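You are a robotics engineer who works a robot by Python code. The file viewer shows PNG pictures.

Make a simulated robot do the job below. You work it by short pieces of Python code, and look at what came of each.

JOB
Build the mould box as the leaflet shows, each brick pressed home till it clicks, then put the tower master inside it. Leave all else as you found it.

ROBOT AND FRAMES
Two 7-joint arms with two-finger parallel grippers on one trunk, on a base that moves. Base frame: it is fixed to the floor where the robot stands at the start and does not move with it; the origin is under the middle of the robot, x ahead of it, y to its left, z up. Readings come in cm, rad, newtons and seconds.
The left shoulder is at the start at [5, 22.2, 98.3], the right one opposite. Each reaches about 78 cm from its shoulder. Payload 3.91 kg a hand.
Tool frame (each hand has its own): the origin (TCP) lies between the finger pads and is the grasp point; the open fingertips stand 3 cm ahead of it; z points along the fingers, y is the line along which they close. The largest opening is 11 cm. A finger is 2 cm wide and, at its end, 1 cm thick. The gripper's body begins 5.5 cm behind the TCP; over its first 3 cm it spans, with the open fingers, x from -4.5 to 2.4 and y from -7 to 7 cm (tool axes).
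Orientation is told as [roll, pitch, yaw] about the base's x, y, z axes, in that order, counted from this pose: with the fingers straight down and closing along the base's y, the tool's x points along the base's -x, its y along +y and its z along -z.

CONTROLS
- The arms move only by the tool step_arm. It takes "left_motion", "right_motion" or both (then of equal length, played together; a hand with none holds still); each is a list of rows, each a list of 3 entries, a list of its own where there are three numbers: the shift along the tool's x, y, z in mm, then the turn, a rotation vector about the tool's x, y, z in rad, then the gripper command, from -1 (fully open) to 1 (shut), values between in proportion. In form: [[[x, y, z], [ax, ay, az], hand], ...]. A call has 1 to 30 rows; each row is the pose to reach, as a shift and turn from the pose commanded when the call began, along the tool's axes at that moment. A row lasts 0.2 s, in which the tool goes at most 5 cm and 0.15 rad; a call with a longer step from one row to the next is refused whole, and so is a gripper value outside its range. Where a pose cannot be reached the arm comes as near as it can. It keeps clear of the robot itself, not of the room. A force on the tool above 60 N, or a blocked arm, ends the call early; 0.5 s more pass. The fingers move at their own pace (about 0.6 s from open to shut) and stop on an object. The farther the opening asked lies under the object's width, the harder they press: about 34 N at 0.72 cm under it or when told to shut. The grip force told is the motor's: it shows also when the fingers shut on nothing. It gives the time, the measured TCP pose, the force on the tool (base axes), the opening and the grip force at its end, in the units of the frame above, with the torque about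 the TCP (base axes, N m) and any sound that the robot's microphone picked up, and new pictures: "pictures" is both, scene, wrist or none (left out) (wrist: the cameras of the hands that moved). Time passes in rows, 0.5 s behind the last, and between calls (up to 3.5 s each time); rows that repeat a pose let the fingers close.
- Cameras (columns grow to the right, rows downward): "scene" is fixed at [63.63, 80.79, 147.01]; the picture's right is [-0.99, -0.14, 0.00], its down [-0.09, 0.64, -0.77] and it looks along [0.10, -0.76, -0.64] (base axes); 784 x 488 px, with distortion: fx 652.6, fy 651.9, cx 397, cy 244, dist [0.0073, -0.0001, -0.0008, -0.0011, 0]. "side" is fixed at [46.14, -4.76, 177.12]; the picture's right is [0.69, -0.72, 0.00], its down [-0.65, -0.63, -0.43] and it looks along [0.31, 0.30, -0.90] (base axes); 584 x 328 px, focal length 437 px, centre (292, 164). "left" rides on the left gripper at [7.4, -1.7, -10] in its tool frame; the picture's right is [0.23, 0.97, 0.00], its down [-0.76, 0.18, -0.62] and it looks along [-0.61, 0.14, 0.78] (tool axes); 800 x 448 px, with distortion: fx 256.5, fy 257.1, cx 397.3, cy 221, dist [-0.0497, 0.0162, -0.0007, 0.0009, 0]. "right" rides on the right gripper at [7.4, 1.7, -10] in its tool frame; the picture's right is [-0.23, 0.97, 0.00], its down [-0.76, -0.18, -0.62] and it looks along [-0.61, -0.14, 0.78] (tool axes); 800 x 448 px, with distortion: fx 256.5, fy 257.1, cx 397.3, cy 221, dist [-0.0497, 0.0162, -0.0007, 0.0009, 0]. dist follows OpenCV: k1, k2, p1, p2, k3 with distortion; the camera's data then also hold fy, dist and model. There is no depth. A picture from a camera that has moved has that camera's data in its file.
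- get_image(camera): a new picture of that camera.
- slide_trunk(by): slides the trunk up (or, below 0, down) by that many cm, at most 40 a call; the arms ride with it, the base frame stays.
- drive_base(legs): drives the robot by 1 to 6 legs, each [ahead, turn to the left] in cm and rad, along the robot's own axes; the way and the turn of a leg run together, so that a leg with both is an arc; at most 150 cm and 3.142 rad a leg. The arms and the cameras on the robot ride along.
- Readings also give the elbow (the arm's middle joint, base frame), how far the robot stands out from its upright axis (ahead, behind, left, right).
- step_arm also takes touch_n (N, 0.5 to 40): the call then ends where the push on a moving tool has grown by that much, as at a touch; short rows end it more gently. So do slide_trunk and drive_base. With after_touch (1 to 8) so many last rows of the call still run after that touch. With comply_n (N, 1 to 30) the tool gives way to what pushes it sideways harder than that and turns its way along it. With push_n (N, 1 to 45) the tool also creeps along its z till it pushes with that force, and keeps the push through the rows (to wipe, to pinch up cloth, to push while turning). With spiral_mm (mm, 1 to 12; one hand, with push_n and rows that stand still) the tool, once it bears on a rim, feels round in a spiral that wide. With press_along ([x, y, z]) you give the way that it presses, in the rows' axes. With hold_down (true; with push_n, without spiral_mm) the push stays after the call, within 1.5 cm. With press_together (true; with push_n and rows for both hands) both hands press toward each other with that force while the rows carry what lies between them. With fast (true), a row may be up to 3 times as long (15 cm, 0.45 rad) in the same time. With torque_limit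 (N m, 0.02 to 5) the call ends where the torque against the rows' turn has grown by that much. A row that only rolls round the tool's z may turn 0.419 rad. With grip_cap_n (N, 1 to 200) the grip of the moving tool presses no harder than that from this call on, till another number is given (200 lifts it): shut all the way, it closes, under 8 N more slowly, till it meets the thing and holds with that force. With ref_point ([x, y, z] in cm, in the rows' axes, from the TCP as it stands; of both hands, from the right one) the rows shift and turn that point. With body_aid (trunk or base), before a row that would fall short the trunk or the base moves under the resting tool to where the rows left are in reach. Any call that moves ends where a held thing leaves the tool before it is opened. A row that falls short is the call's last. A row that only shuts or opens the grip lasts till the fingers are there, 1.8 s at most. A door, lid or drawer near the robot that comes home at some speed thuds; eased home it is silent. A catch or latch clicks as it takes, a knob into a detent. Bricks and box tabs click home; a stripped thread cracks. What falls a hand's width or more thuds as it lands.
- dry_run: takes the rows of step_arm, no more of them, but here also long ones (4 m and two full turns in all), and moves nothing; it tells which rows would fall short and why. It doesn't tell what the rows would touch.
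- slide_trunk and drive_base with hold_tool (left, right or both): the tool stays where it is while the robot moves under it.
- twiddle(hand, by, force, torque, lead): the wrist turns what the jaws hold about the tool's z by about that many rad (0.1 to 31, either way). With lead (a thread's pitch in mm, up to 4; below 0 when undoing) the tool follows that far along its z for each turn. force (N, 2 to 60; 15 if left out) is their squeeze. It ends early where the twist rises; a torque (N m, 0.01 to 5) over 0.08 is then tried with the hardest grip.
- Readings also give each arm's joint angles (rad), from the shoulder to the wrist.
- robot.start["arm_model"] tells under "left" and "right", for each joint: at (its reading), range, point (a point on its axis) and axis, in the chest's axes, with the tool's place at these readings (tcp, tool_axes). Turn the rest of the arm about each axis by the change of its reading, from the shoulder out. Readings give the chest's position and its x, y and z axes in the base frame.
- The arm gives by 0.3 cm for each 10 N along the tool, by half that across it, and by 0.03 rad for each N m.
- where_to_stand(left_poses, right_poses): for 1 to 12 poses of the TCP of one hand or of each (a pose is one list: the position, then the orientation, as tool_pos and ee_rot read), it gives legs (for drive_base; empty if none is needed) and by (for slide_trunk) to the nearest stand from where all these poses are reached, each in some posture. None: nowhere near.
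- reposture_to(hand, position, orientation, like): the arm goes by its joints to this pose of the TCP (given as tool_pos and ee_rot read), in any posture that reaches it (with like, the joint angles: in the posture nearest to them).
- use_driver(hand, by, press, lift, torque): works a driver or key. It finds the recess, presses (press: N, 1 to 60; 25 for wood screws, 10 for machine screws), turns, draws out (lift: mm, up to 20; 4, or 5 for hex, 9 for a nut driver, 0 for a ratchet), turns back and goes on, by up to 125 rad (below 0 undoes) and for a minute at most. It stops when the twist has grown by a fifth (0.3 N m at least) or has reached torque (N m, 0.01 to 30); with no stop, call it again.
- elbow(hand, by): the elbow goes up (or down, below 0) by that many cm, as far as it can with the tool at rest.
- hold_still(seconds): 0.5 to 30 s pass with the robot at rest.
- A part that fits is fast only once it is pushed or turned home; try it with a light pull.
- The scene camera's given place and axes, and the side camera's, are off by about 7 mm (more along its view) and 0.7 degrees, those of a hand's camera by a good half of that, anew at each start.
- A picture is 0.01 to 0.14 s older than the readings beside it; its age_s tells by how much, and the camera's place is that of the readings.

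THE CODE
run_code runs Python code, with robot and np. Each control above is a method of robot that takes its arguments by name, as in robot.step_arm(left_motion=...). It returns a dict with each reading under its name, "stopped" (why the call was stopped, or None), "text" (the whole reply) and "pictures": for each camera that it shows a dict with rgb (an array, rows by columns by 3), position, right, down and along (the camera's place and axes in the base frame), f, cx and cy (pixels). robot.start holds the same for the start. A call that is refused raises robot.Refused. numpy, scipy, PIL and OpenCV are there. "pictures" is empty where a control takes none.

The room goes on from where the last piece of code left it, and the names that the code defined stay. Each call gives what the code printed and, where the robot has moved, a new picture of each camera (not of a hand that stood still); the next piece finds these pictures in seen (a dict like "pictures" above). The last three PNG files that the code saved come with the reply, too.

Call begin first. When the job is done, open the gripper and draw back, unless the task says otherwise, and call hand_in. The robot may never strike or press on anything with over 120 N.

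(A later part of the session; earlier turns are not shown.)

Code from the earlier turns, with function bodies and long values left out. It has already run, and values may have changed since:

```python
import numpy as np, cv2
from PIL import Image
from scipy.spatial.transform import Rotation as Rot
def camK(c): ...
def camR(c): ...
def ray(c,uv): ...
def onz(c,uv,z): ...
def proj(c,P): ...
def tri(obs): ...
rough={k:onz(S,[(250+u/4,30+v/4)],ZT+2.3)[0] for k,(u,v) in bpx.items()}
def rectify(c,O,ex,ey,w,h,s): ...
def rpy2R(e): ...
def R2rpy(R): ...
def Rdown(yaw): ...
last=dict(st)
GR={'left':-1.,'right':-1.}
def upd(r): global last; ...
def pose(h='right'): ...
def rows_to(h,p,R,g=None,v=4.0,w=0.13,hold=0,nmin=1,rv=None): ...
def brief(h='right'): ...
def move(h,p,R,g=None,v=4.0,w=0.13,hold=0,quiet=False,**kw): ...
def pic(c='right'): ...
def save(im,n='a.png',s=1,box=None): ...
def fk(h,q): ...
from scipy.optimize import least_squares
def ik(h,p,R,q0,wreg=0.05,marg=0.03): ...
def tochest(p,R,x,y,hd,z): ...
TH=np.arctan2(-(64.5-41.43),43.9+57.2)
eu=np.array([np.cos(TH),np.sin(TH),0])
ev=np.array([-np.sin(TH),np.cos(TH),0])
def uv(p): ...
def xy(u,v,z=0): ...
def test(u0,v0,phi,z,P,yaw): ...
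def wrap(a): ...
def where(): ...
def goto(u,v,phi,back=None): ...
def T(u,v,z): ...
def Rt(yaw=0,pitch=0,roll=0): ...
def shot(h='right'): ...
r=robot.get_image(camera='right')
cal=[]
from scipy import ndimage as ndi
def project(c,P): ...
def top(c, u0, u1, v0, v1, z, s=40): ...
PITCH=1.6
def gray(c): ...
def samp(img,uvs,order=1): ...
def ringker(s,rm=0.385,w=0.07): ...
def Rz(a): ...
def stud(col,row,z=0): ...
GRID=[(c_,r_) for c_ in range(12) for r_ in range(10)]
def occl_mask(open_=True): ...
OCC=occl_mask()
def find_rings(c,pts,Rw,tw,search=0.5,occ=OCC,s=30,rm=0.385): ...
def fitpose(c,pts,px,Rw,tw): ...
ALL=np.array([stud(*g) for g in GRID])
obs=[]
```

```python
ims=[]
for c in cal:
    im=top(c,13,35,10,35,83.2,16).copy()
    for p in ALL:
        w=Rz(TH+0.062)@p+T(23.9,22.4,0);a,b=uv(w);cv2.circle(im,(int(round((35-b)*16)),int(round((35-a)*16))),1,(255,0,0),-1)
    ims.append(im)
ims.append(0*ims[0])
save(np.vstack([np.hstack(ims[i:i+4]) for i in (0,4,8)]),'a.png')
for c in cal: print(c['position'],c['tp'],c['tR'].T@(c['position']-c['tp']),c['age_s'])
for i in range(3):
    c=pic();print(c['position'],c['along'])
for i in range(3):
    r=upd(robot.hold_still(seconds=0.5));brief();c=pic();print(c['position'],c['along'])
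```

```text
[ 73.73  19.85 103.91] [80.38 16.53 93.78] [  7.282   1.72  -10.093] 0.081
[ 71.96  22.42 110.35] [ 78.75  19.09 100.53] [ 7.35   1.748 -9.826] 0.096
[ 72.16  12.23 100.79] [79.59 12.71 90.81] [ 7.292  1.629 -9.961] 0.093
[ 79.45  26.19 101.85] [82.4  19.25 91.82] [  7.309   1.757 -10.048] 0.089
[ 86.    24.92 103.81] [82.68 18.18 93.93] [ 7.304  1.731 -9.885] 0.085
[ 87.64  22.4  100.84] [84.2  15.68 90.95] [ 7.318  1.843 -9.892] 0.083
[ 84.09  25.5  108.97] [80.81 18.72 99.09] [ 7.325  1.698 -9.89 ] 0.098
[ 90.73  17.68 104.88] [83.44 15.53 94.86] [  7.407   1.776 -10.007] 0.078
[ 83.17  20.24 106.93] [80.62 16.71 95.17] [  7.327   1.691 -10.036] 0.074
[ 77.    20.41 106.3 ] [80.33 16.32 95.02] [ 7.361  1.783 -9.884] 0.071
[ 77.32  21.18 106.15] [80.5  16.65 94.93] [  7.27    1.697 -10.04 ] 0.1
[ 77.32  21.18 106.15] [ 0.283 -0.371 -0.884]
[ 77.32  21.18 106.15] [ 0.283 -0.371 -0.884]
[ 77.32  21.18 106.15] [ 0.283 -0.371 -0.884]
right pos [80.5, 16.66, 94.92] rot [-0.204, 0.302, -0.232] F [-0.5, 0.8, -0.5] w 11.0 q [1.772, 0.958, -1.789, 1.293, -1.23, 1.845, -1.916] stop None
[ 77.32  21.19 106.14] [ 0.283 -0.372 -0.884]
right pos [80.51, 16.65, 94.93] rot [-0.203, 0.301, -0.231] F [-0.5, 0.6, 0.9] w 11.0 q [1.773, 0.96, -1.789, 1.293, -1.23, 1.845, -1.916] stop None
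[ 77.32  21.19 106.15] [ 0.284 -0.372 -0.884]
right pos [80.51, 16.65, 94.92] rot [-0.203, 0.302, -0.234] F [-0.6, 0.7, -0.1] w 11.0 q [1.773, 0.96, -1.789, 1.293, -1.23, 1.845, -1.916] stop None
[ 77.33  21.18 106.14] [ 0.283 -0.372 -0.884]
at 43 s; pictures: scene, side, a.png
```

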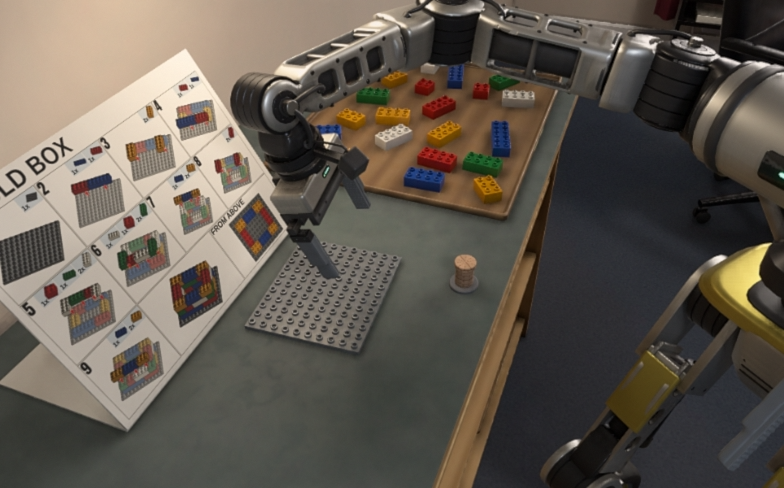

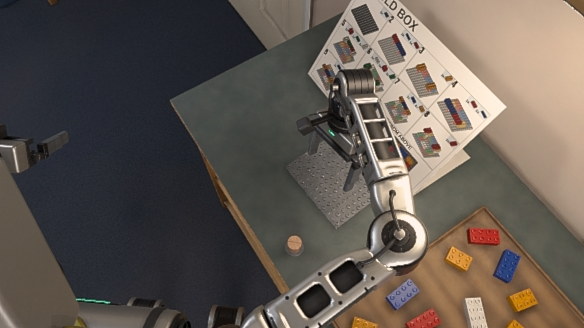

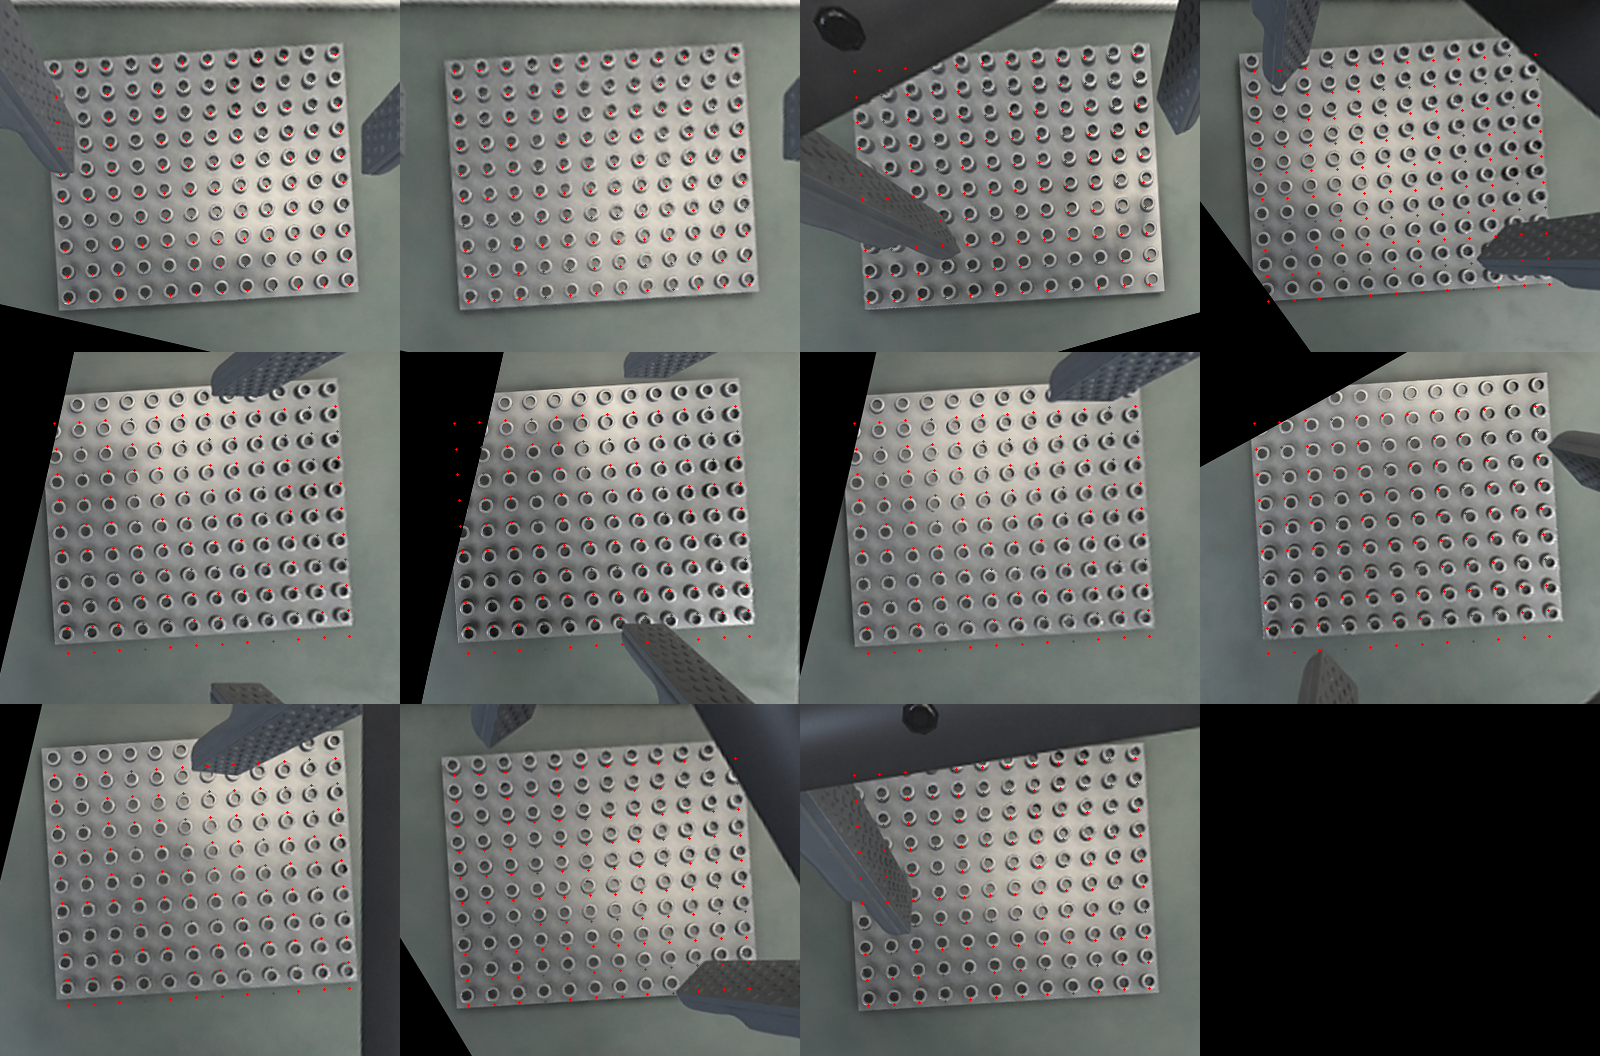

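```python
inits=[(24.19,22.41),(24.27,22.33),(24.23,22.18),(24.66,22.55),(25.06,22.53),(25.05,22.41),(25.02,22.55),(25.24,22.12),(24.98,22.48),(24.53,22.49),(24.35,22.4)]
obs=[];PP=[]
for c,ini in zip(cal,inits):
    Rw=Rz(TH+0.062);tw=T(*ini,83.15)
    for se in (0.35,0.25):
        o=find_rings(c,ALL,Rw,tw,se);ok=o[:,4]>0.35
        Rw,tw,e=fitpose(c,ALL[ok],o[ok,2:4],Rw,tw)
    obs.append((ALL[ok],o[ok,2:4]));PP.append((Rw,tw))
def orth(M): U,_,V=np.linalg.svd(M);return U@V
# nominal mount
Mn=orth(np.mean([camR(c)@c['tR'] for c in cal],0)).T  # cam->tool
tn=np.mean([c['tR'].T@(c['position']-c['tp']) for c in cal],0);print(tn,Mn.T)
def resid(x,src):
    Rp=Rot.from_rotvec(x[:3]).as_matrix()@Rz(TH+0.062);tp=T(24.5,22.3,83.1)+x[3:6];out=[]
    for c,(Rw,tw) in zip(cal,PP):
        Rc=orth(camR(c)).T;pc=np.array(c['position'])
        Ro=Rc.T@Rw;to=Rc.T@(tw-pc)  # plate in camera
        if src=='tool': Rc=c['tR']@Mn;pc=c['tp']+c['tR']@tn
        pc=pc+Rc@x[9:12];Rc=Rc@Rot.from_rotvec(x[6:9]).as_matrix()
        out.append(np.r_[Rc@to+pc-tp,20*Rot.from_matrix(Rc@Ro@Rp.T).as_rotvec()])
    return np.array(out)
for src in ('tool','cam'):
    s=least_squares(lambda x:resid(x,src).ravel(),np.zeros(12));print(src,s.x);print(resid(s.x,src))
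```

```text
[ 7.322  1.734 -9.96 ] [[-0.227  0.974 -0.   ]
 [-0.762 -0.178 -0.623]
 [-0.607 -0.141  0.782]]
tool [-0.001 -0.001  0.004  0.091 -0.262 -0.157 -0.006  0.    -0.004 -0.221  0.124  0.414]
[[-0.072 -0.012 -0.068 -0.024 -0.003 -0.027]
 [ 0.026 -0.134  0.039  0.004  0.078 -0.001]
 [ 0.011  0.116  0.069  0.018  0.03  -0.006]
 [ 0.089 -0.073 -0.087 -0.001 -0.023  0.012]
 [ 0.038  0.067  0.001  0.02   0.027 -0.011]
 [-0.038 -0.009 -0.032 -0.001  0.     0.01 ]
 [ 0.071  0.03   0.073  0.026 -0.079 -0.003]
 [-0.056 -0.034 -0.06   0.011  0.005  0.018]
 [ 0.038  0.062 -0.009 -0.071 -0.021  0.018]
 [-0.1   -0.04   0.079 -0.001  0.097 -0.007]
 [-0.006  0.026 -0.007  0.019 -0.111 -0.003]]
cam [-0.001 -0.001  0.006  0.152 -0.267 -0.123 -0.006  0.002 -0.006 -0.203  0.155  0.394]
[[-0.076  0.053  0.054  0.01   0.012  0.003]
 [ 0.031 -0.072 -0.072  0.008  0.037 -0.011]
 [ 0.027  0.051  0.075  0.014  0.025 -0.034]
 [ 0.077 -0.043 -0.012  0.011  0.015  0.04 ]
 [ 0.051  0.024 -0.077  0.014 -0.007  0.021]
 [ 0.016 -0.085 -0.087 -0.034  0.02   0.012]
 [-0.007  0.034  0.     0.03  -0.058  0.018]
 [-0.016 -0.006 -0.02   0.047 -0.001 -0.002]
 [-0.014  0.054  0.055 -0.055 -0.056 -0.026]
 [-0.102 -0.02   0.038 -0.047  0.093 -0.03 ]
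 [ 0.012  0.01   0.046  0.003 -0.08   0.008]]
at 43 s; pictures: none, as the robot has not moved
```

```python
xc=least_squares(lambda x:np.r_[resid(x,'tool').ravel(),resid(x,'cam').ravel()],np.zeros(12)).x
MOUNT={'R':Mn@Rot.from_rotvec(xc[6:9]).as_matrix(),'t':tn+Mn@xc[9:12]}
PL={'R':Rz(TH+0.062+xc[2]),'t':T(24.5,22.3,83.1)+xc[3:6]}
def setcam(c,p,R):
    Rc=R@MOUNT['R'];c['position']=p+R@MOUNT['t'];c['right'],c['down'],c['along']=Rc.T;c['P']=p.copy();c['R']=R.copy();return c
def shot():
    c=dict(robot.get_image(camera='right')['pictures']['right']);c['tp'],c['tR']=pose('right')
    Rc=orth(camR(c)).T;R2=Rc@Mn.T;p2=np.array(c['position'])-R2@tn
    c['cp'],c['cR']=CMD['p'].copy(),CMD['R'].copy()
    return setcam(c,(c['tp']+p2)/2,orth(c['tR']+R2))
CMD={}
def sync():
    CMD['p'],CMD['R']=pose('right')
sync()
LOG=[]
def go(p=None,R=None,g=None,v=4.0,w=0.13,hold=1,quiet=True,nmin=1,**kw):
    """right hand; rows are made from the tracked commanded pose"""
    p=CMD['p'] if p is None else np.array(p,float);R=CMD['R'] if R is None else R
    if g is not None: GR['right']=float(g)
    while True:
        p0,Rr=CMD['p'],CMD['R'];d=Rr.T@(p-p0);rv=Rot.from_matrix(Rr.T@R).as_rotvec()
        n=int(max(nmin,np.ceil(np.linalg.norm(d)/v),np.ceil(np.linalg.norm(rv)/w)))
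        fr=([i/n for i in range(1,n+1)]+[1.]*hold);part=len(fr)>30;fr=fr[:30]
        rows=[[(d*10*f).tolist(),(rv*f).tolist(),GR['right']] for f in fr]
        r=upd(robot.step_arm(right_motion=rows,**kw));LOG.append(r['text'])
        CMD['p']=p0+Rr@d*fr[-1];CMD['R']=Rr@Rot.from_rotvec(rv*fr[-1]).as_matrix()
        if r['stopped'] or not part: break
    pm,Rm=pose('right');e=pm-CMD['p'];er=Rot.from_matrix(Rm@CMD['R'].T).as_rotvec()
    if r['stopped'] or not quiet or np.abs(e).max()>0.4 or np.abs(er).max()>0.02: brief();print('   err',e,er)
    if r['stopped']: sync()
    return r
def plate_fit(c,pts=ALL,occ=OCC,se=(0.6,0.3,0.2),thr=0.35):
    Rw,tw=PL['R'],PL['t']
    for i,s_ in enumerate(se):
        o=find_rings(c,pts,Rw,tw,s_,occ);ok=o[:,4]>thr
        if i==0: tw=tw+Rw@np.r_[np.median(o[ok,:2],0),0];continue
        Rw,tw,e=fitpose(c,pts[ok],o[ok,2:4],Rw,tw)
    return Rw,tw,ok.sum(),e
cal2=[]
for (u,v,z,yaw,pit,rol) in [(24,22,93,0,0,0),(24,22,93,0.6,0,0),(24,22,93,-0.8,0,0),(24,22,93,-1.57,0,0),(24,22,93,-2.4,0,0),(24,22,93,-3.1,0,0),(24,22,93,-1.57,0,0),(24,22,90,-1.57,0,0),(24.1,22,90,-1.57,0,0),(24.2,22.1,90,-1.57,0,0),(24,22,90,-1.57,0,0),(28,26,91,-1.57,0,0),(20,18,91,-1.57,0,0),(22,22,95,-1.57,0.35,0),(24,22,95,-1.57,-0.25,0),(22,22,95,0,0,0.35),(22,22,95,0,0,-0.35),(23,22,95,0,0.35,0),(24,22,93,0,0,0)]:
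    go(T(u,v,z),Rt(yaw,pit,rol),hold=2)
    c=shot();c['pf']=plate_fit(c);cal2.append(c)
    Rw,tw,n,e=c['pf']
    # tool pose as seen from the plate
    Rv=PL['R']@Rw.T@c['R'];pv=PL['t']+PL['R']@Rw.T@(c['P']-tw)
    print(n,round(e,3),'vis-cmd',pv-c['cp'],Rot.from_matrix(Rv@c['cR'].T).as_rotvec(),'read-cmd',c['P']-c['cp'],Rot.from_matrix(c['R']@c['cR'].T).as_rotvec())
```

```text
105 0.042 vis-cmd [0.016 0.035 0.093] [ 0.001 -0.003  0.006] read-cmd [0.02  0.023 0.104] [-0.002 -0.003  0.006]
107 0.049 vis-cmd [ 0.004 -0.084  0.073] [ 0.004 -0.003  0.01 ] read-cmd [ 0.01  -0.095  0.143] [ 0.004 -0.002  0.01 ]
102 0.059 vis-cmd [ 0.061 -0.05  -0.024] [-0.003 -0.002  0.005] read-cmd [ 0.093 -0.005 -0.027] [-0.004 -0.     0.007]
99 0.035 vis-cmd [ 0.043 -0.019  0.163] [0.    0.001 0.006] read-cmd [-0.02   0.037  0.151] [0.    0.    0.007]
103 0.055 vis-cmd [ 0.017 -0.011  0.071] [-0.001 -0.001  0.   ] read-cmd [-0.023 -0.034  0.004] [-0.    -0.003  0.002]
100 0.045 vis-cmd [0.075 0.075 0.109] [-0.003 -0.002  0.   ] read-cmd [0.155 0.103 0.161] [-0.002 -0.002  0.   ]
100 0.038 vis-cmd [ 0.051 -0.008  0.06 ] [ 0.001 -0.002  0.009] read-cmd [ 0.089 -0.085  0.014] [-0.    -0.005  0.009]
92 0.043 vis-cmd [ 0.059  0.031 -0.095] [ 0.001 -0.002  0.005] read-cmd [ 0.005  0.089 -0.157] [-0.001 -0.004  0.005]
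92 0.043 vis-cmd [0.035 0.033 0.049] [ 0.001 -0.002  0.005] read-cmd [-0.073  0.116 -0.012] [ 0.    -0.004  0.004]
92 0.045 vis-cmd [ 0.017 -0.022  0.057] [ 0.001 -0.002  0.005] read-cmd [0.027 0.019 0.058] [ 0.001 -0.003  0.004]
93 0.041 vis-cmd [0.014 0.019 0.045] [ 0.001 -0.002  0.006] read-cmd [0.052 0.038 0.083] [ 0.001 -0.003  0.006]
right pos [86.9, 19.12, 91.4] rot [0.004, 0.002, -1.789] F [0.0, -1.1, 0.0] w 11.0 q [1.644, 0.96, -1.71, 1.288, -1.51, 1.504, -0.354] stop None
   err [-0.283  0.001  0.4  ] [ 0.001 -0.004  0.005]
91 0.042 vis-cmd [-0.24  -0.025  0.322] [ 0.002 -0.003  0.006] read-cmd [-0.247  0.105  0.318] [ 0.    -0.003  0.006]
62 0.051 vis-cmd [-0.416 -0.008 -0.013] [-0.002 -0.004  0.004] read-cmd [-0.432 -0.001 -0.065] [ 0.001 -0.004  0.005]
90 0.052 vis-cmd [-0.143 -0.099  0.092] [ 0.003 -0.002  0.004] read-cmd [-0.207 -0.025  0.101] [-0.001 -0.001  0.005]
87 0.035 vis-cmd [-0.09   0.12   0.136] [-0.001 -0.003  0.005] read-cmd [-0.044  0.124  0.104] [-0.002 -0.004  0.005]
108 0.038 vis-cmd [0.031 0.007 0.067] [ 0.    -0.009  0.012] read-cmd [0.048 0.044 0.049] [-0.002 -0.008  0.009]
98 0.039 vis-cmd [0.028 0.045 0.016] [-0.     0.     0.002] read-cmd [ 0.048  0.02  -0.014] [0.    0.001 0.006]
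86 0.05 vis-cmd [0.089 0.022 0.126] [ 0.001 -0.002  0.006] read-cmd [0.011 0.041 0.164] [-0.    -0.007  0.007]
105 0.037 vis-cmd [0.047 0.064 0.206] [ 0.007 -0.003  0.008] read-cmd [0.048 0.06  0.179] [ 0.007 -0.003  0.008]
at 72 s; pictures: scene, right, side
```

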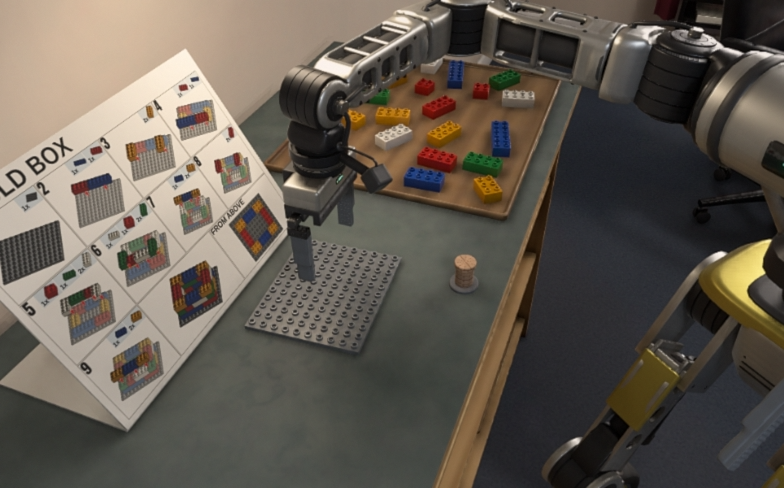

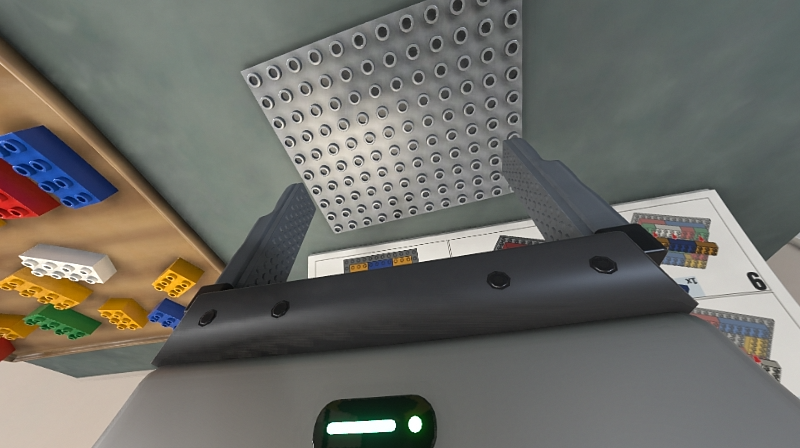

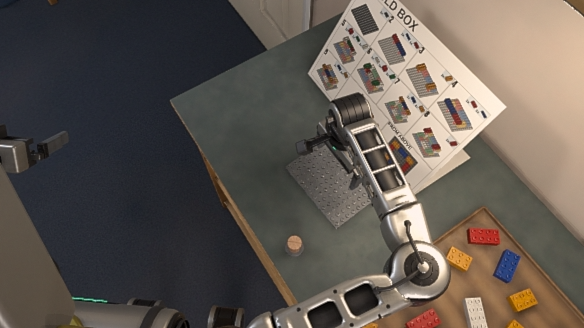

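```python
views=[]
for c,(Rw,tw) in zip(cal,PP):
    Rc=orth(camR(c)).T;pc=np.array(c['position']);R2=Rc@Mn.T;p2=pc-R2@tn
    views.append(((c['tp']+p2)/2,orth(c['tR']+R2),Rc.T@Rw,Rc.T@(tw-pc)))
for c in cal2:
    Rw,tw,_,_=c['pf'];Rc=camR(c).T;views.append((c['P'],c['R'],Rc.T@Rw,Rc.T@(tw-c['position'])))
def res2(x):
    Rp=Rot.from_rotvec(x[:3]).as_matrix()@PL['R'];tp=PL['t']+x[3:6];Rm=MOUNT['R']@Rot.from_rotvec(x[6:9]).as_matrix();tm=MOUNT['t']+x[9:12]
    return np.array([np.r_[p+R@tm+R@Rm@to-tp,25*Rot.from_matrix(R@Rm@Ro@Rp.T).as_rotvec()] for p,R,Ro,to in views])
s=least_squares(lambda x:res2(x).ravel(),np.zeros(12));print(s.x,res2(s.x).std(0))
x=s.x;MOUNT={'R':MOUNT['R']@Rot.from_rotvec(x[6:9]).as_matrix(),'t':MOUNT['t']+x[9:12]};PL={'R':Rz(x[2])@PL['R'],'t':PL['t']+x[3:6]}
print(MOUNT,PL,uv(PL['t']))
sv=[]
go(T(22,10,102),Rt(-1.57))
for (u,v,z,yaw) in [(28,-6,100,-1.57),(18,-10,100,-1.57),(20,-22,100,-1.57)]:
    go(T(u,v,z),Rt(yaw),hold=2,quiet=False);sv.append(shot())
save(np.vstack([np.hstack([top(c,2,48,-40,0,84.9,20) for c in sv[:2]])]),'a.png')
save(top(sv[2],2,48,-56,-8,84.9,24),'b.png')
```

```text
[-0.001 -0.001  0.002  0.011  0.009 -0.     0.     0.001 -0.001 -0.01   0.002 -0.007] [0.046 0.046 0.04  0.035 0.05  0.026]
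{'R': array([[-0.221, -0.76 , -0.612],
       [ 0.975, -0.171, -0.14 ],
       [ 0.002, -0.628,  0.779]]), 't': array([ 7.009,  1.447, -9.738])} {'R': array([[ 0.988,  0.155,  0.   ],
       [-0.155,  0.988,  0.   ],
       [ 0.   ,  0.   ,  1.   ]]), 't': array([83.079, 16.036, 82.96 ])} [24.685 22.081]
right pos [80.07, -12.16, 100.33] rot [0.005, 0.003, -1.785] F [0.6, 0.1, 0.1] w 11.0 q [1.791, 1.806, -1.463, 1.639, -1.602, 1.89, -0.857] stop None
   err [ 0.007 -0.081  0.33 ] [ 0.002 -0.006  0.009]
right pos [69.6, -13.76, 100.18] rot [0.005, 0.001, -1.785] F [0.2, -0.5, 0.0] w 11.0 q [1.569, 2.169, -1.297, 2.039, -1.447, 1.808, -0.796] stop None
   err [ 0.176 -0.006  0.18 ] [-0.    -0.005  0.009]
right pos [69.07, -26.04, 99.94] rot [0.005, 0.003, -1.785] F [-0.2, 0.1, 0.8] w 11.0 q [1.421, 2.321, -1.312, 1.728, -1.443, 1.696, -1.251] stop None
   err [ 0.366 -0.142 -0.06 ] [ 0.002 -0.006  0.009]
at 79 s; pictures: scene, right, side, a.png, b.png
```

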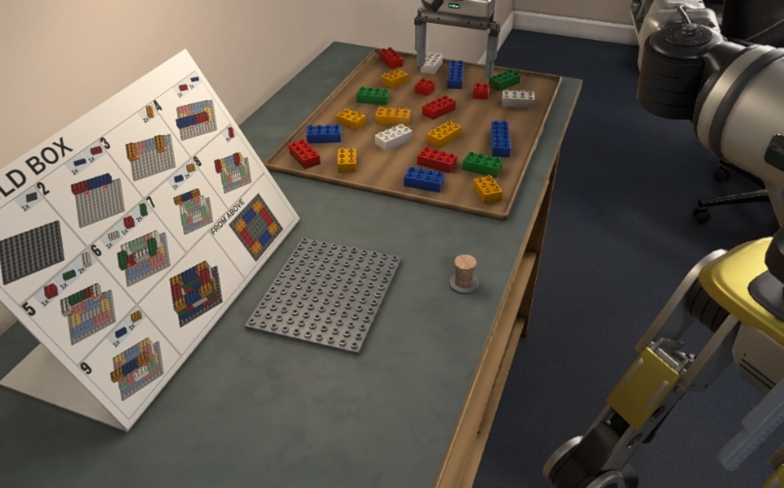

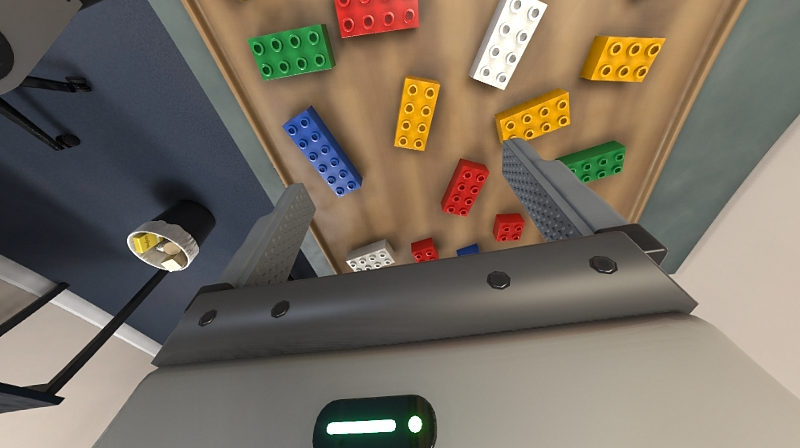

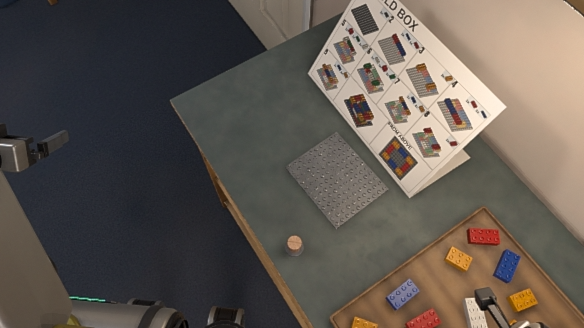

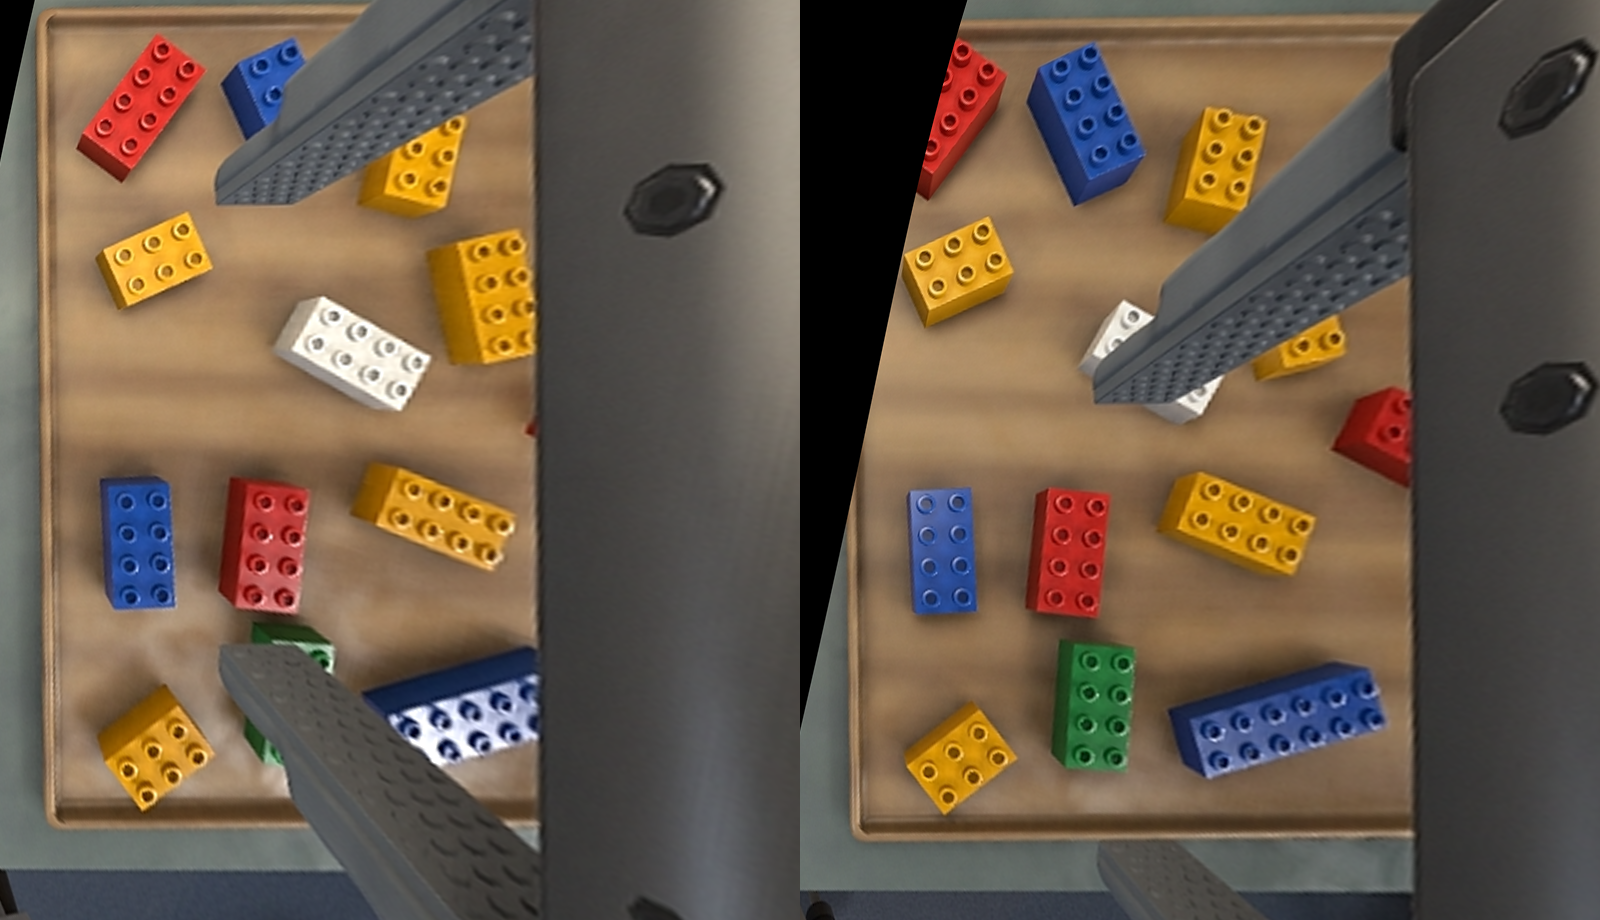

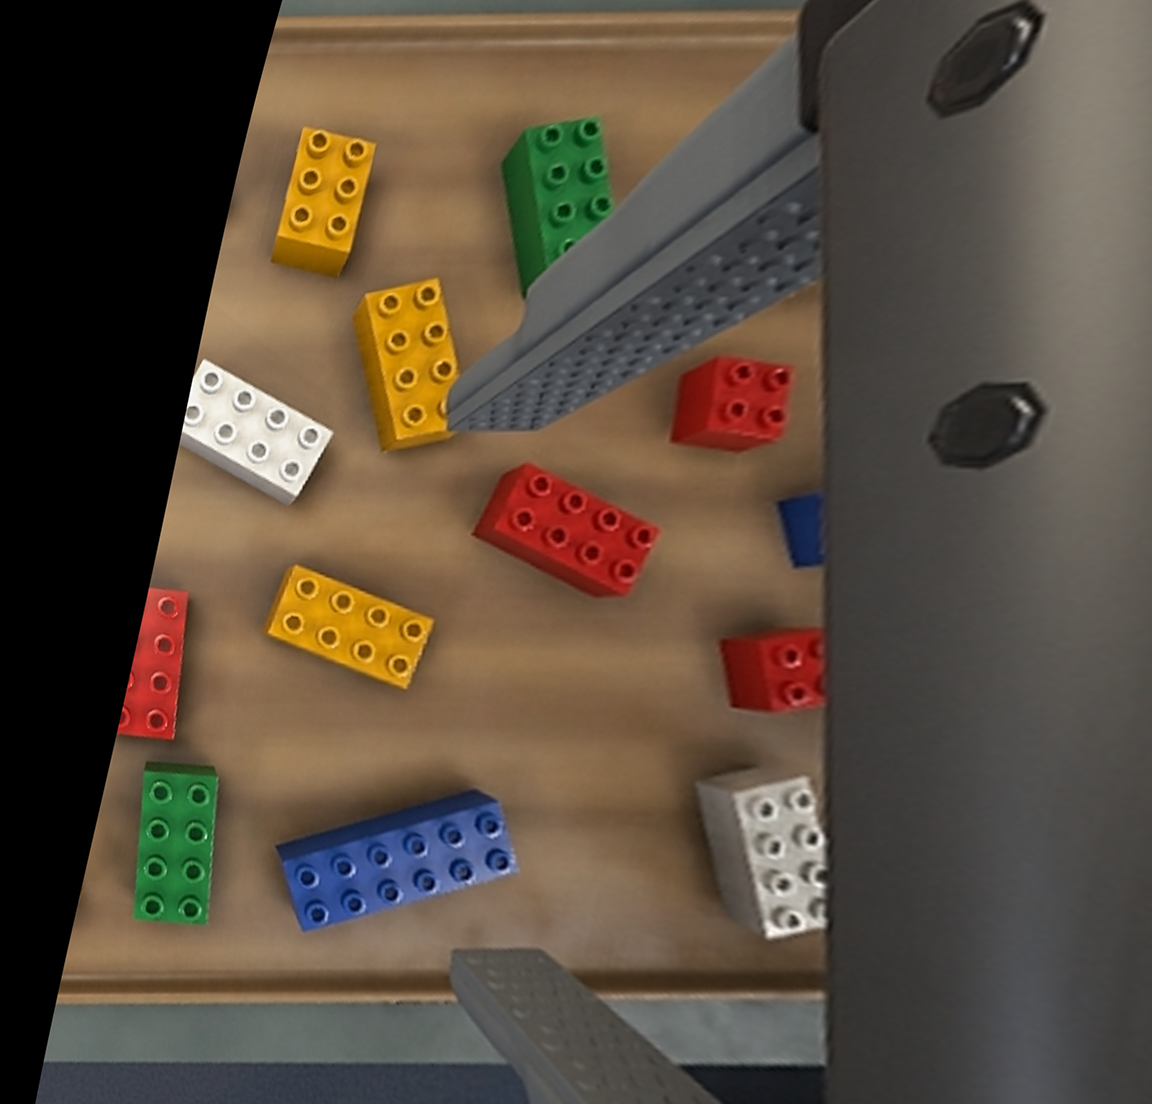

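```python
CMD['R']=Rot.from_rotvec([0.001,-0.004,0.007]).as_matrix()@CMD['R'];CMD['p']=(sv[2]['P']+sv[2]['tp'])/2
BH=1.92;SH=0.45
def bstuds(n): return np.array([[(i-(n-1)/2)*PITCH,(j-.5)*PITCH,0] for i in range(n) for j in range(2)])
def chan(c,col):
    d=dict(c);a=c['rgb'].astype(np.float32)
    d['g']={'R':a[...,0]*.5+a[...,1]*.25+a[...,2]*.25,'G':a.mean(2),'B':a.mean(2),'Y':a[...,0]*.4+a[...,1]*.45+a[...,2]*.15,'W':a.mean(2)}[col];return d
def coarse(c,n,p,z,yaws,rad=1.6,s=15,occ=OCC):
    h=int((n*PITCH/2+rad+1.5)*s);X,Y=np.meshgrid(np.arange(-h,h+1)/s,np.arange(-h,h+1)/s)
    px=project(c,np.stack([X+p[0],Y+p[1],0*X+z],-1)).astype(np.float32)
    im=cv2.remap(np.log(gray(c)+15),px[...,0],px[...,1],cv2.INTER_CUBIC)
    bad=cv2.remap(occ.astype(np.uint8),px[...,0],px[...,1],cv2.INTER_NEAREST,borderValue=1)>0
    k=ringker(s);m=cv2.matchTemplate(im,k,cv2.TM_CCOEFF_NORMED);m=np.pad(m,k.shape[0]//2);m[bad]=0
    r=int(rad*s);best=(-9,)
    for a in yaws:
        acc=0
        for q in bstuds(n)@Rz(a).T:
            j,i=int(round(q[0]*s))+h,int(round(q[1]*s))+h;acc=acc+m[i-r:i+r+1,j-r:j+r+1]
        i,j=np.unravel_index(acc.argmax(),acc.shape)
        if acc[i,j]>best[0]: best=(acc[i,j],np.array([p[0]+(j-r)/s,p[1]+(i-r)/s,z]),a)
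    return best[1],best[2],best[0]/(2*n)
def brick_fit(c,name,p,z,yaw=None,fixz=False,occ=OCC,rad=1.6):
    n=int(name[1]);c=chan(c,name[0])
    yaws=np.arange(0,np.pi,0.03) if yaw is None else yaw+np.arange(-.15,.151,.02)
    t,a,sc=coarse(c,n,p,z,yaws,rad,occ=occ);pts=bstuds(n)
    for se in (0.25,0.18):
        o=find_rings(c,pts,Rz(a),t,se,occ);ok=o[:,4]>0.25
        if ok.sum()<3: return t,a,sc,int(ok.sum()),9
        def f(x): return np.r_[(project(c,pts[ok]@Rz(a+x[3]).T+t+x[:3])-o[ok,2:4]).ravel(),(t[2]+x[2]-z)*(100 if fixz else 0.01)]
        s=least_squares(f,np.zeros(4),loss='soft_l1',f_scale=0.3);t=t+s.x[:3];a=a+s.x[3]
    return t,a,sc,int(ok.sum()),float(np.median(np.abs(s.fun)))
def visible(c,p,occ=OCC,m=25):
    q=project(c,p);return m<q[0]<800-m and m<q[1]<448-m and not occ[int(q[1]),int(q[0])]
for k,p in rough.items():
    for i,c in enumerate(sv):
        if visible(c,p,m=15):
            t,a,sc,n,e=brick_fit(c,k,p,84.9);print(k,i,uv(t),t[2].round(2),round(wrap(2*(a-TH))/2,3),round(sc,2),n,round(e,2))
```

```text
R2a 2 [ 31.621 -39.631] 84.9 1.454 0.25 2 9
G4b 2 [ 40.13  -32.163] 84.91 0.158 0.31 5 0.03
R4b 2 [ 26.042 -32.356] 84.85 1.101 0.57 8 0.04
Y3b 0 [ 39.598 -22.498] 84.57 1.325 0.26 3 0.03
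Y3b 1 [ 40.585 -21.725] 84.69 -0.233 0.53 5 0.02
Y3b 2 [ 40.505 -21.728] 84.79 -0.236 0.58 6 0.03
Y4a 2 [ 33.301 -25.6  ] 84.78 0.214 0.56 6 0.02
B4a 1 [ 43.006 -14.844] 84.74 0.426 0.51 8 0.03
W4c 0 [ 30.356 -18.487] 84.73 1.059 0.43 8 0.02
W4c 2 [ 30.446 -18.521] 84.59 1.054 0.4 7 0.06
Y4b 0 [ 21.911 -22.643] 84.91 1.194 0.34 5 0.06
Y4b 1 [ 21.905 -22.697] 84.8 1.191 0.54 8 0.03
Y4b 2 [ 21.911 -22.772] 84.78 1.189 0.64 8 0.03
B6b 1 [ 11.661 -24.947] 84.68 -1.295 0.34 9 0.04
B6b 2 [ 11.695 -24.887] 84.8 -1.296 0.45 12 0.04
R4c 0 [43.27  -7.391] 84.72 -0.646 0.55 8 0.03
Y3c 0 [35.224 -8.094] 84.7 -1.153 0.57 6 0.04
Y3c 1 [35.227 -8.04 ] 84.72 -1.149 0.58 6 0.02
R4d 0 [ 20.384 -13.933] 84.75 -0.098 0.43 8 0.05
R4d 1 [ 20.412 -13.909] 84.72 -0.099 0.6 8 0.03
G4c 1 [ 12.457 -15.279] 84.72 -0.072 0.58 8 0.04
G4c 2 [ 12.453 -15.301] 84.69 -0.072 0.7 8 0.04
B4b 0 [20.457 -7.288] 84.66 0.046 0.53 8 0.04
B4b 1 [20.511 -7.267] 84.74 0.044 0.52 8 0.05
Y3d 0 [ 9.604 -8.227] 84.66 -0.918 0.53 6 0.07
Y3d 1 [ 9.679 -8.201] 84.72 -0.912 0.59 6 0.03
at 79 s; pictures: none, as the robot has not moved
```

```python
def toolcam(c):
    d=dict(c);return setcam(d,np.zeros(3),np.eye(3))
c=toolcam(cal[0])
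save(cal[0],'a.png',8,(200,160,340,300));save(cal[0],'b.png',8,(490,125,660,255))
def ony(c,px,y):
    d=ray(c,px);o=c['position'];return o+d*((y-o[1])/d[:,1])[:,None]
print(ony(c,[(302.5,183),(315.5,208),(287,280)],-5.5));print(ony(c,[(503,141),(502.5,175),(545,240)],5.5))
```

```text
[[ 0.966 -5.5    2.914]
 [-0.839 -5.5    2.917]
 [-0.937 -5.5   -2.482]]
[[ 1.112  5.5    2.649]
 [-0.805  5.5    2.58 ]
 [-0.762  5.5   -2.605]]
at 79 s; pictures: a.png, b.png
```

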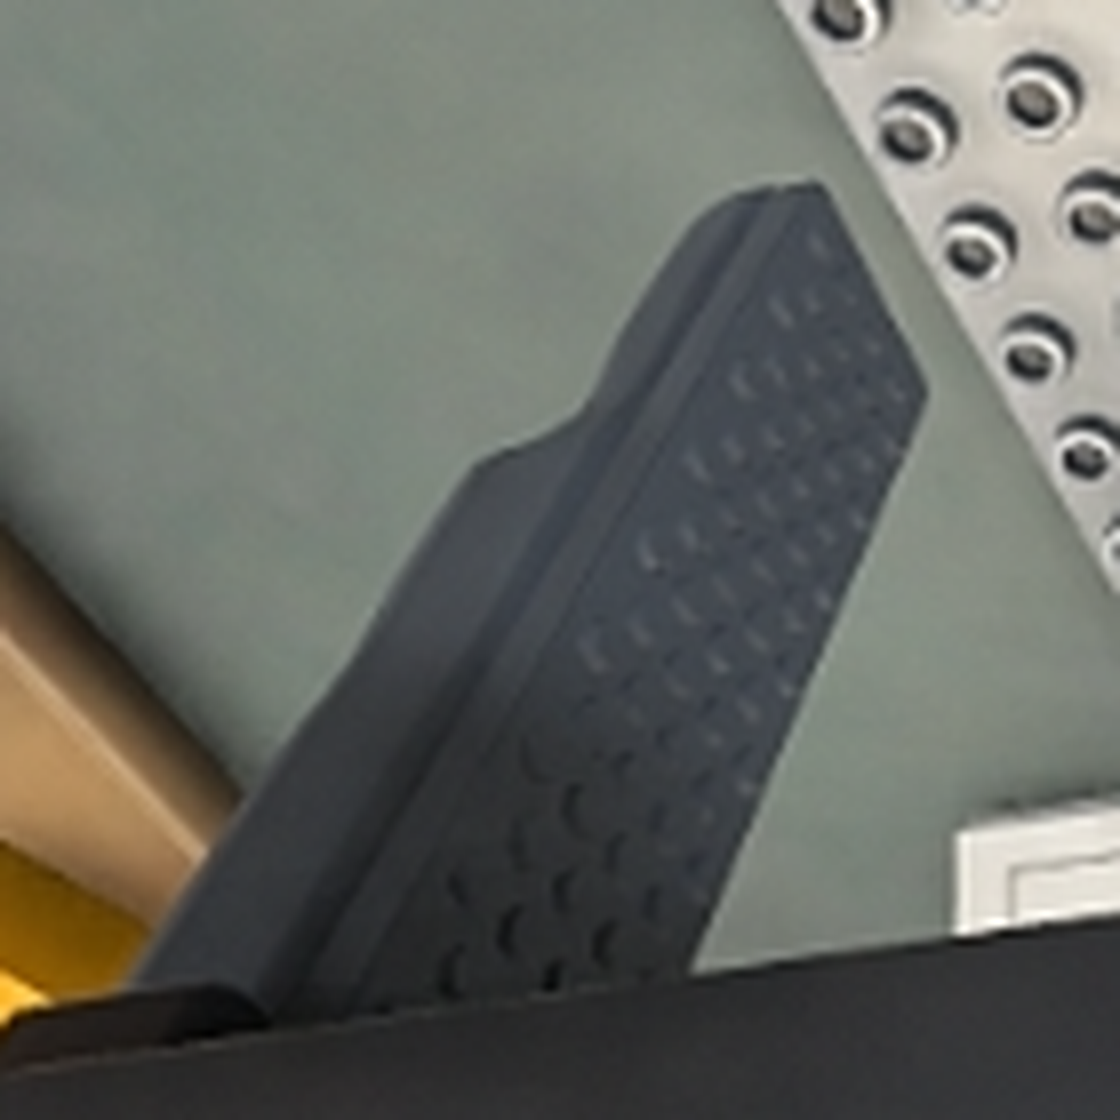

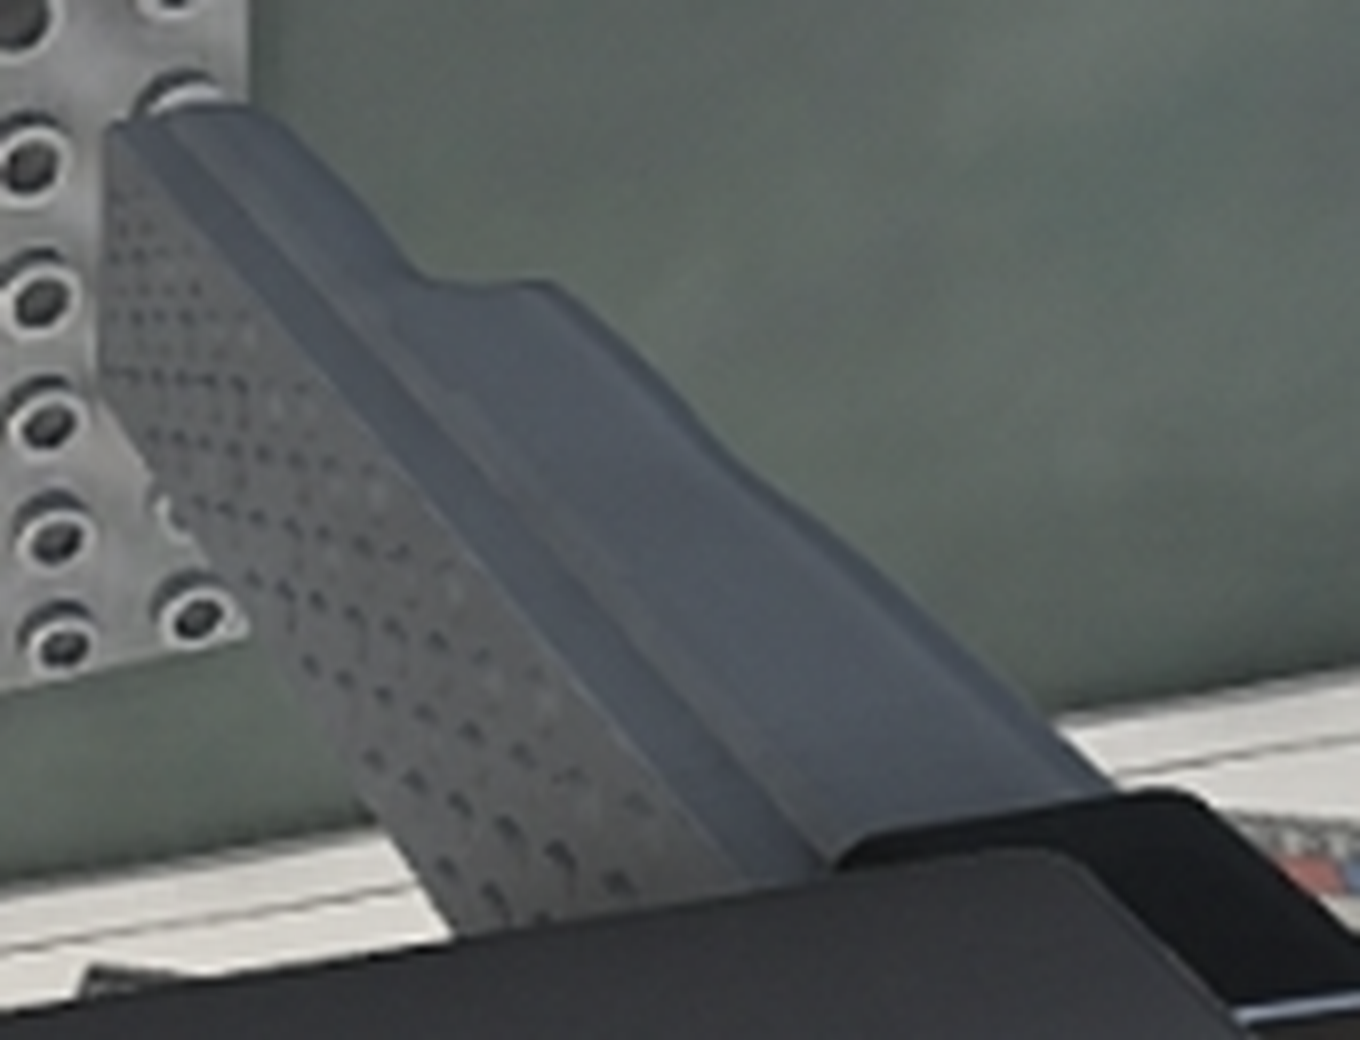

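```python
ZS=84.73
def gw(w): return float(np.clip(1-2*w/11.,-1,1))
def boxpts(lo,hi): return np.array([[x,y,z] for x in (lo[0],hi[0]) for y in (lo[1],hi[1]) for z in (lo[2],hi[2])],float)
TC=toolcam(cal[0])
def occ_model(w,extra=()):
    m=occl_mask(False).astype(np.uint8)
    for sg in (-1,1):
        for (t,z0,z1) in [(1.05,0.5,3.05),(1.7,-2,1.0),(2.1,-5.5,-1.)]:
            P=boxpts((-1.05,sg*(w/2-0.03),z0),(1.1,sg*(w/2+t),z1))
            cv2.fillConvexPoly(m,cv2.convexHull(project(TC,P).round().astype(np.int32)),1)
    for P in extra: cv2.fillConvexPoly(m,cv2.convexHull(project(TC,P).round().astype(np.int32)),1)
    return m>0
BR={k:{'p':p+eu*0.95+ev*(-0.15),'a':None} for k,p in rough.items()}
for k,b in BR.items():
    best=None
    for c in sv:
        if visible(c,b['p'],m=15):
            t,a,sc,n,e=brick_fit(c,k,b['p'],ZS,fixz=True,rad=0.8)
            if sc>0.4 and (best is None or sc>best[0]): best=(sc,t,a)
    if best: b['p'],b['a']=best[1],best[2]
print({k:(None if b['a'] is None else round(wrap(2*(b['a']-TH))/2,2)) for k,b in BR.items()})
def draw_brick(im,c,n,R,t,s=1,off=(0,0),col=(0,255,255)):
    L=n*PITCH/2-.01;W=PITCH-.01
    f=lambda P:((project(c,np.array(P)@R.T+t)-off+.5)*s-.5)
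    pl=lambda P:cv2.polylines(im,[(f(P)*16).round().astype(np.int32)],True,col,1,cv2.LINE_AA,4)
    for z in (-SH,-SH-BH): pl([[L,W,z],[-L,W,z],[-L,-W,z],[L,-W,z]])
    th=np.linspace(0,2*np.pi,20)
    for q in bstuds(n): pl(q+np.c_[.47*np.cos(th),.47*np.sin(th),0*th])
def zoom(c,box=(290,50,520,260),s=4):
    return np.array(Image.fromarray(c['rgb'][box[1]:box[3],box[0]:box[2]]).resize(((box[2]-box[0])*s,(box[3]-box[1])*s),Image.BICUBIC))
def pickyaw(a,mode,pref=-0.8):
    y=a-TH+(np.pi/2 if mode=='L' else 0);c=[y+k*np.pi for k in range(-4,4)]
    c=[x for x in c if YLIM[0]<x<YLIM[1]];return min(c,key=lambda x:abs(x-pref))
YLIM=[-3.6,0.2]
def hover(name,mode='W',off=0.,pref=-0.8,z=90.5):
    """off: brick centre lies this far along the tool's x from the TCP"""
    global PK
    b=BR[name];n=int(name[1]);w=(n*PITCH if mode=='L' else 3.2)
    y=pickyaw(b['a'],mode,pref) if b['a'] is not None else -1.57
    R=Rt(y);p=b['p']-R[:,0]*off
    if np.linalg.norm(CMD['p'][:2]-p[:2])>3: go([p[0],p[1],max(CMD['p'][2],96)],R,g=gw(w+3),hold=0)
    go([p[0],p[1],z],R,g=gw(w+3),hold=2)
    c=shot();t,a,sc,k,e=brick_fit(c,name,b['p'],ZS,b['a'],fixz=False,occ=occ_model(last['right_width']),rad=0.9)
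    print(name,'fit',uv(t),t[2].round(2),'d',t-b['p'],'yaw',round(a-TH,3),'sc',round(sc,2),k,round(e,2),'q',last['right_joint angles'])
    im=zoom(c);draw_brick(im,c,n,Rz(a),t,4,(290,50));save(im,'a.png')
    good=sc>0.33 and k>=n+1 and abs(t[2]-ZS)<0.25
    if good: b['p'],b['a']=t,a
    PK=dict(name=name,mode=mode,off=off,y=y,w=w,c=c,good=good,err=c['P']-CMD['p'],erot=Rot.from_matrix(c['R']@CMD['R'].T).as_rotvec())
    return good
go(T(20,-14,100),Rt(-0.1));print(last['right_joint angles'])
hover('R4d',pref=0);print(PK['err'],PK['erot'])
```

```text
{'R4a': None, 'W4a': None, 'B6a': None, 'G4a': None, 'Y3a': None, 'R2a': None, 'R2b': None, 'W4b': None, 'G4b': None, 'R4b': np.float64(1.1), 'Y3b': np.float64(-0.24), 'Y4a': np.float64(0.21), 'B4a': np.float64(0.43), 'W4c': np.float64(1.06), 'Y4b': np.float64(1.19), 'B6b': np.float64(-1.3), 'R4c': np.float64(-0.65), 'Y3c': np.float64(-1.15), 'R4d': np.float64(-0.1), 'G4c': np.float64(-0.07), 'B4b': np.float64(0.04), 'Y3d': np.float64(-0.91)}
[1.408, 2.227, -1.258, 1.92, -1.415, 1.71, -2.419]
R4d fit [ 20.464 -13.879] 84.76 d [0.057 0.015 0.032] yaw 3.041 sc 0.53 8 0.08 q [1.386, 2.227, -1.545, 1.944, -1.51, 1.422, -2.424]
[-0.449  0.073  0.035] [-0.003  0.005 -0.002]
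at 83 s; pictures: scene, right, side, a.png
```

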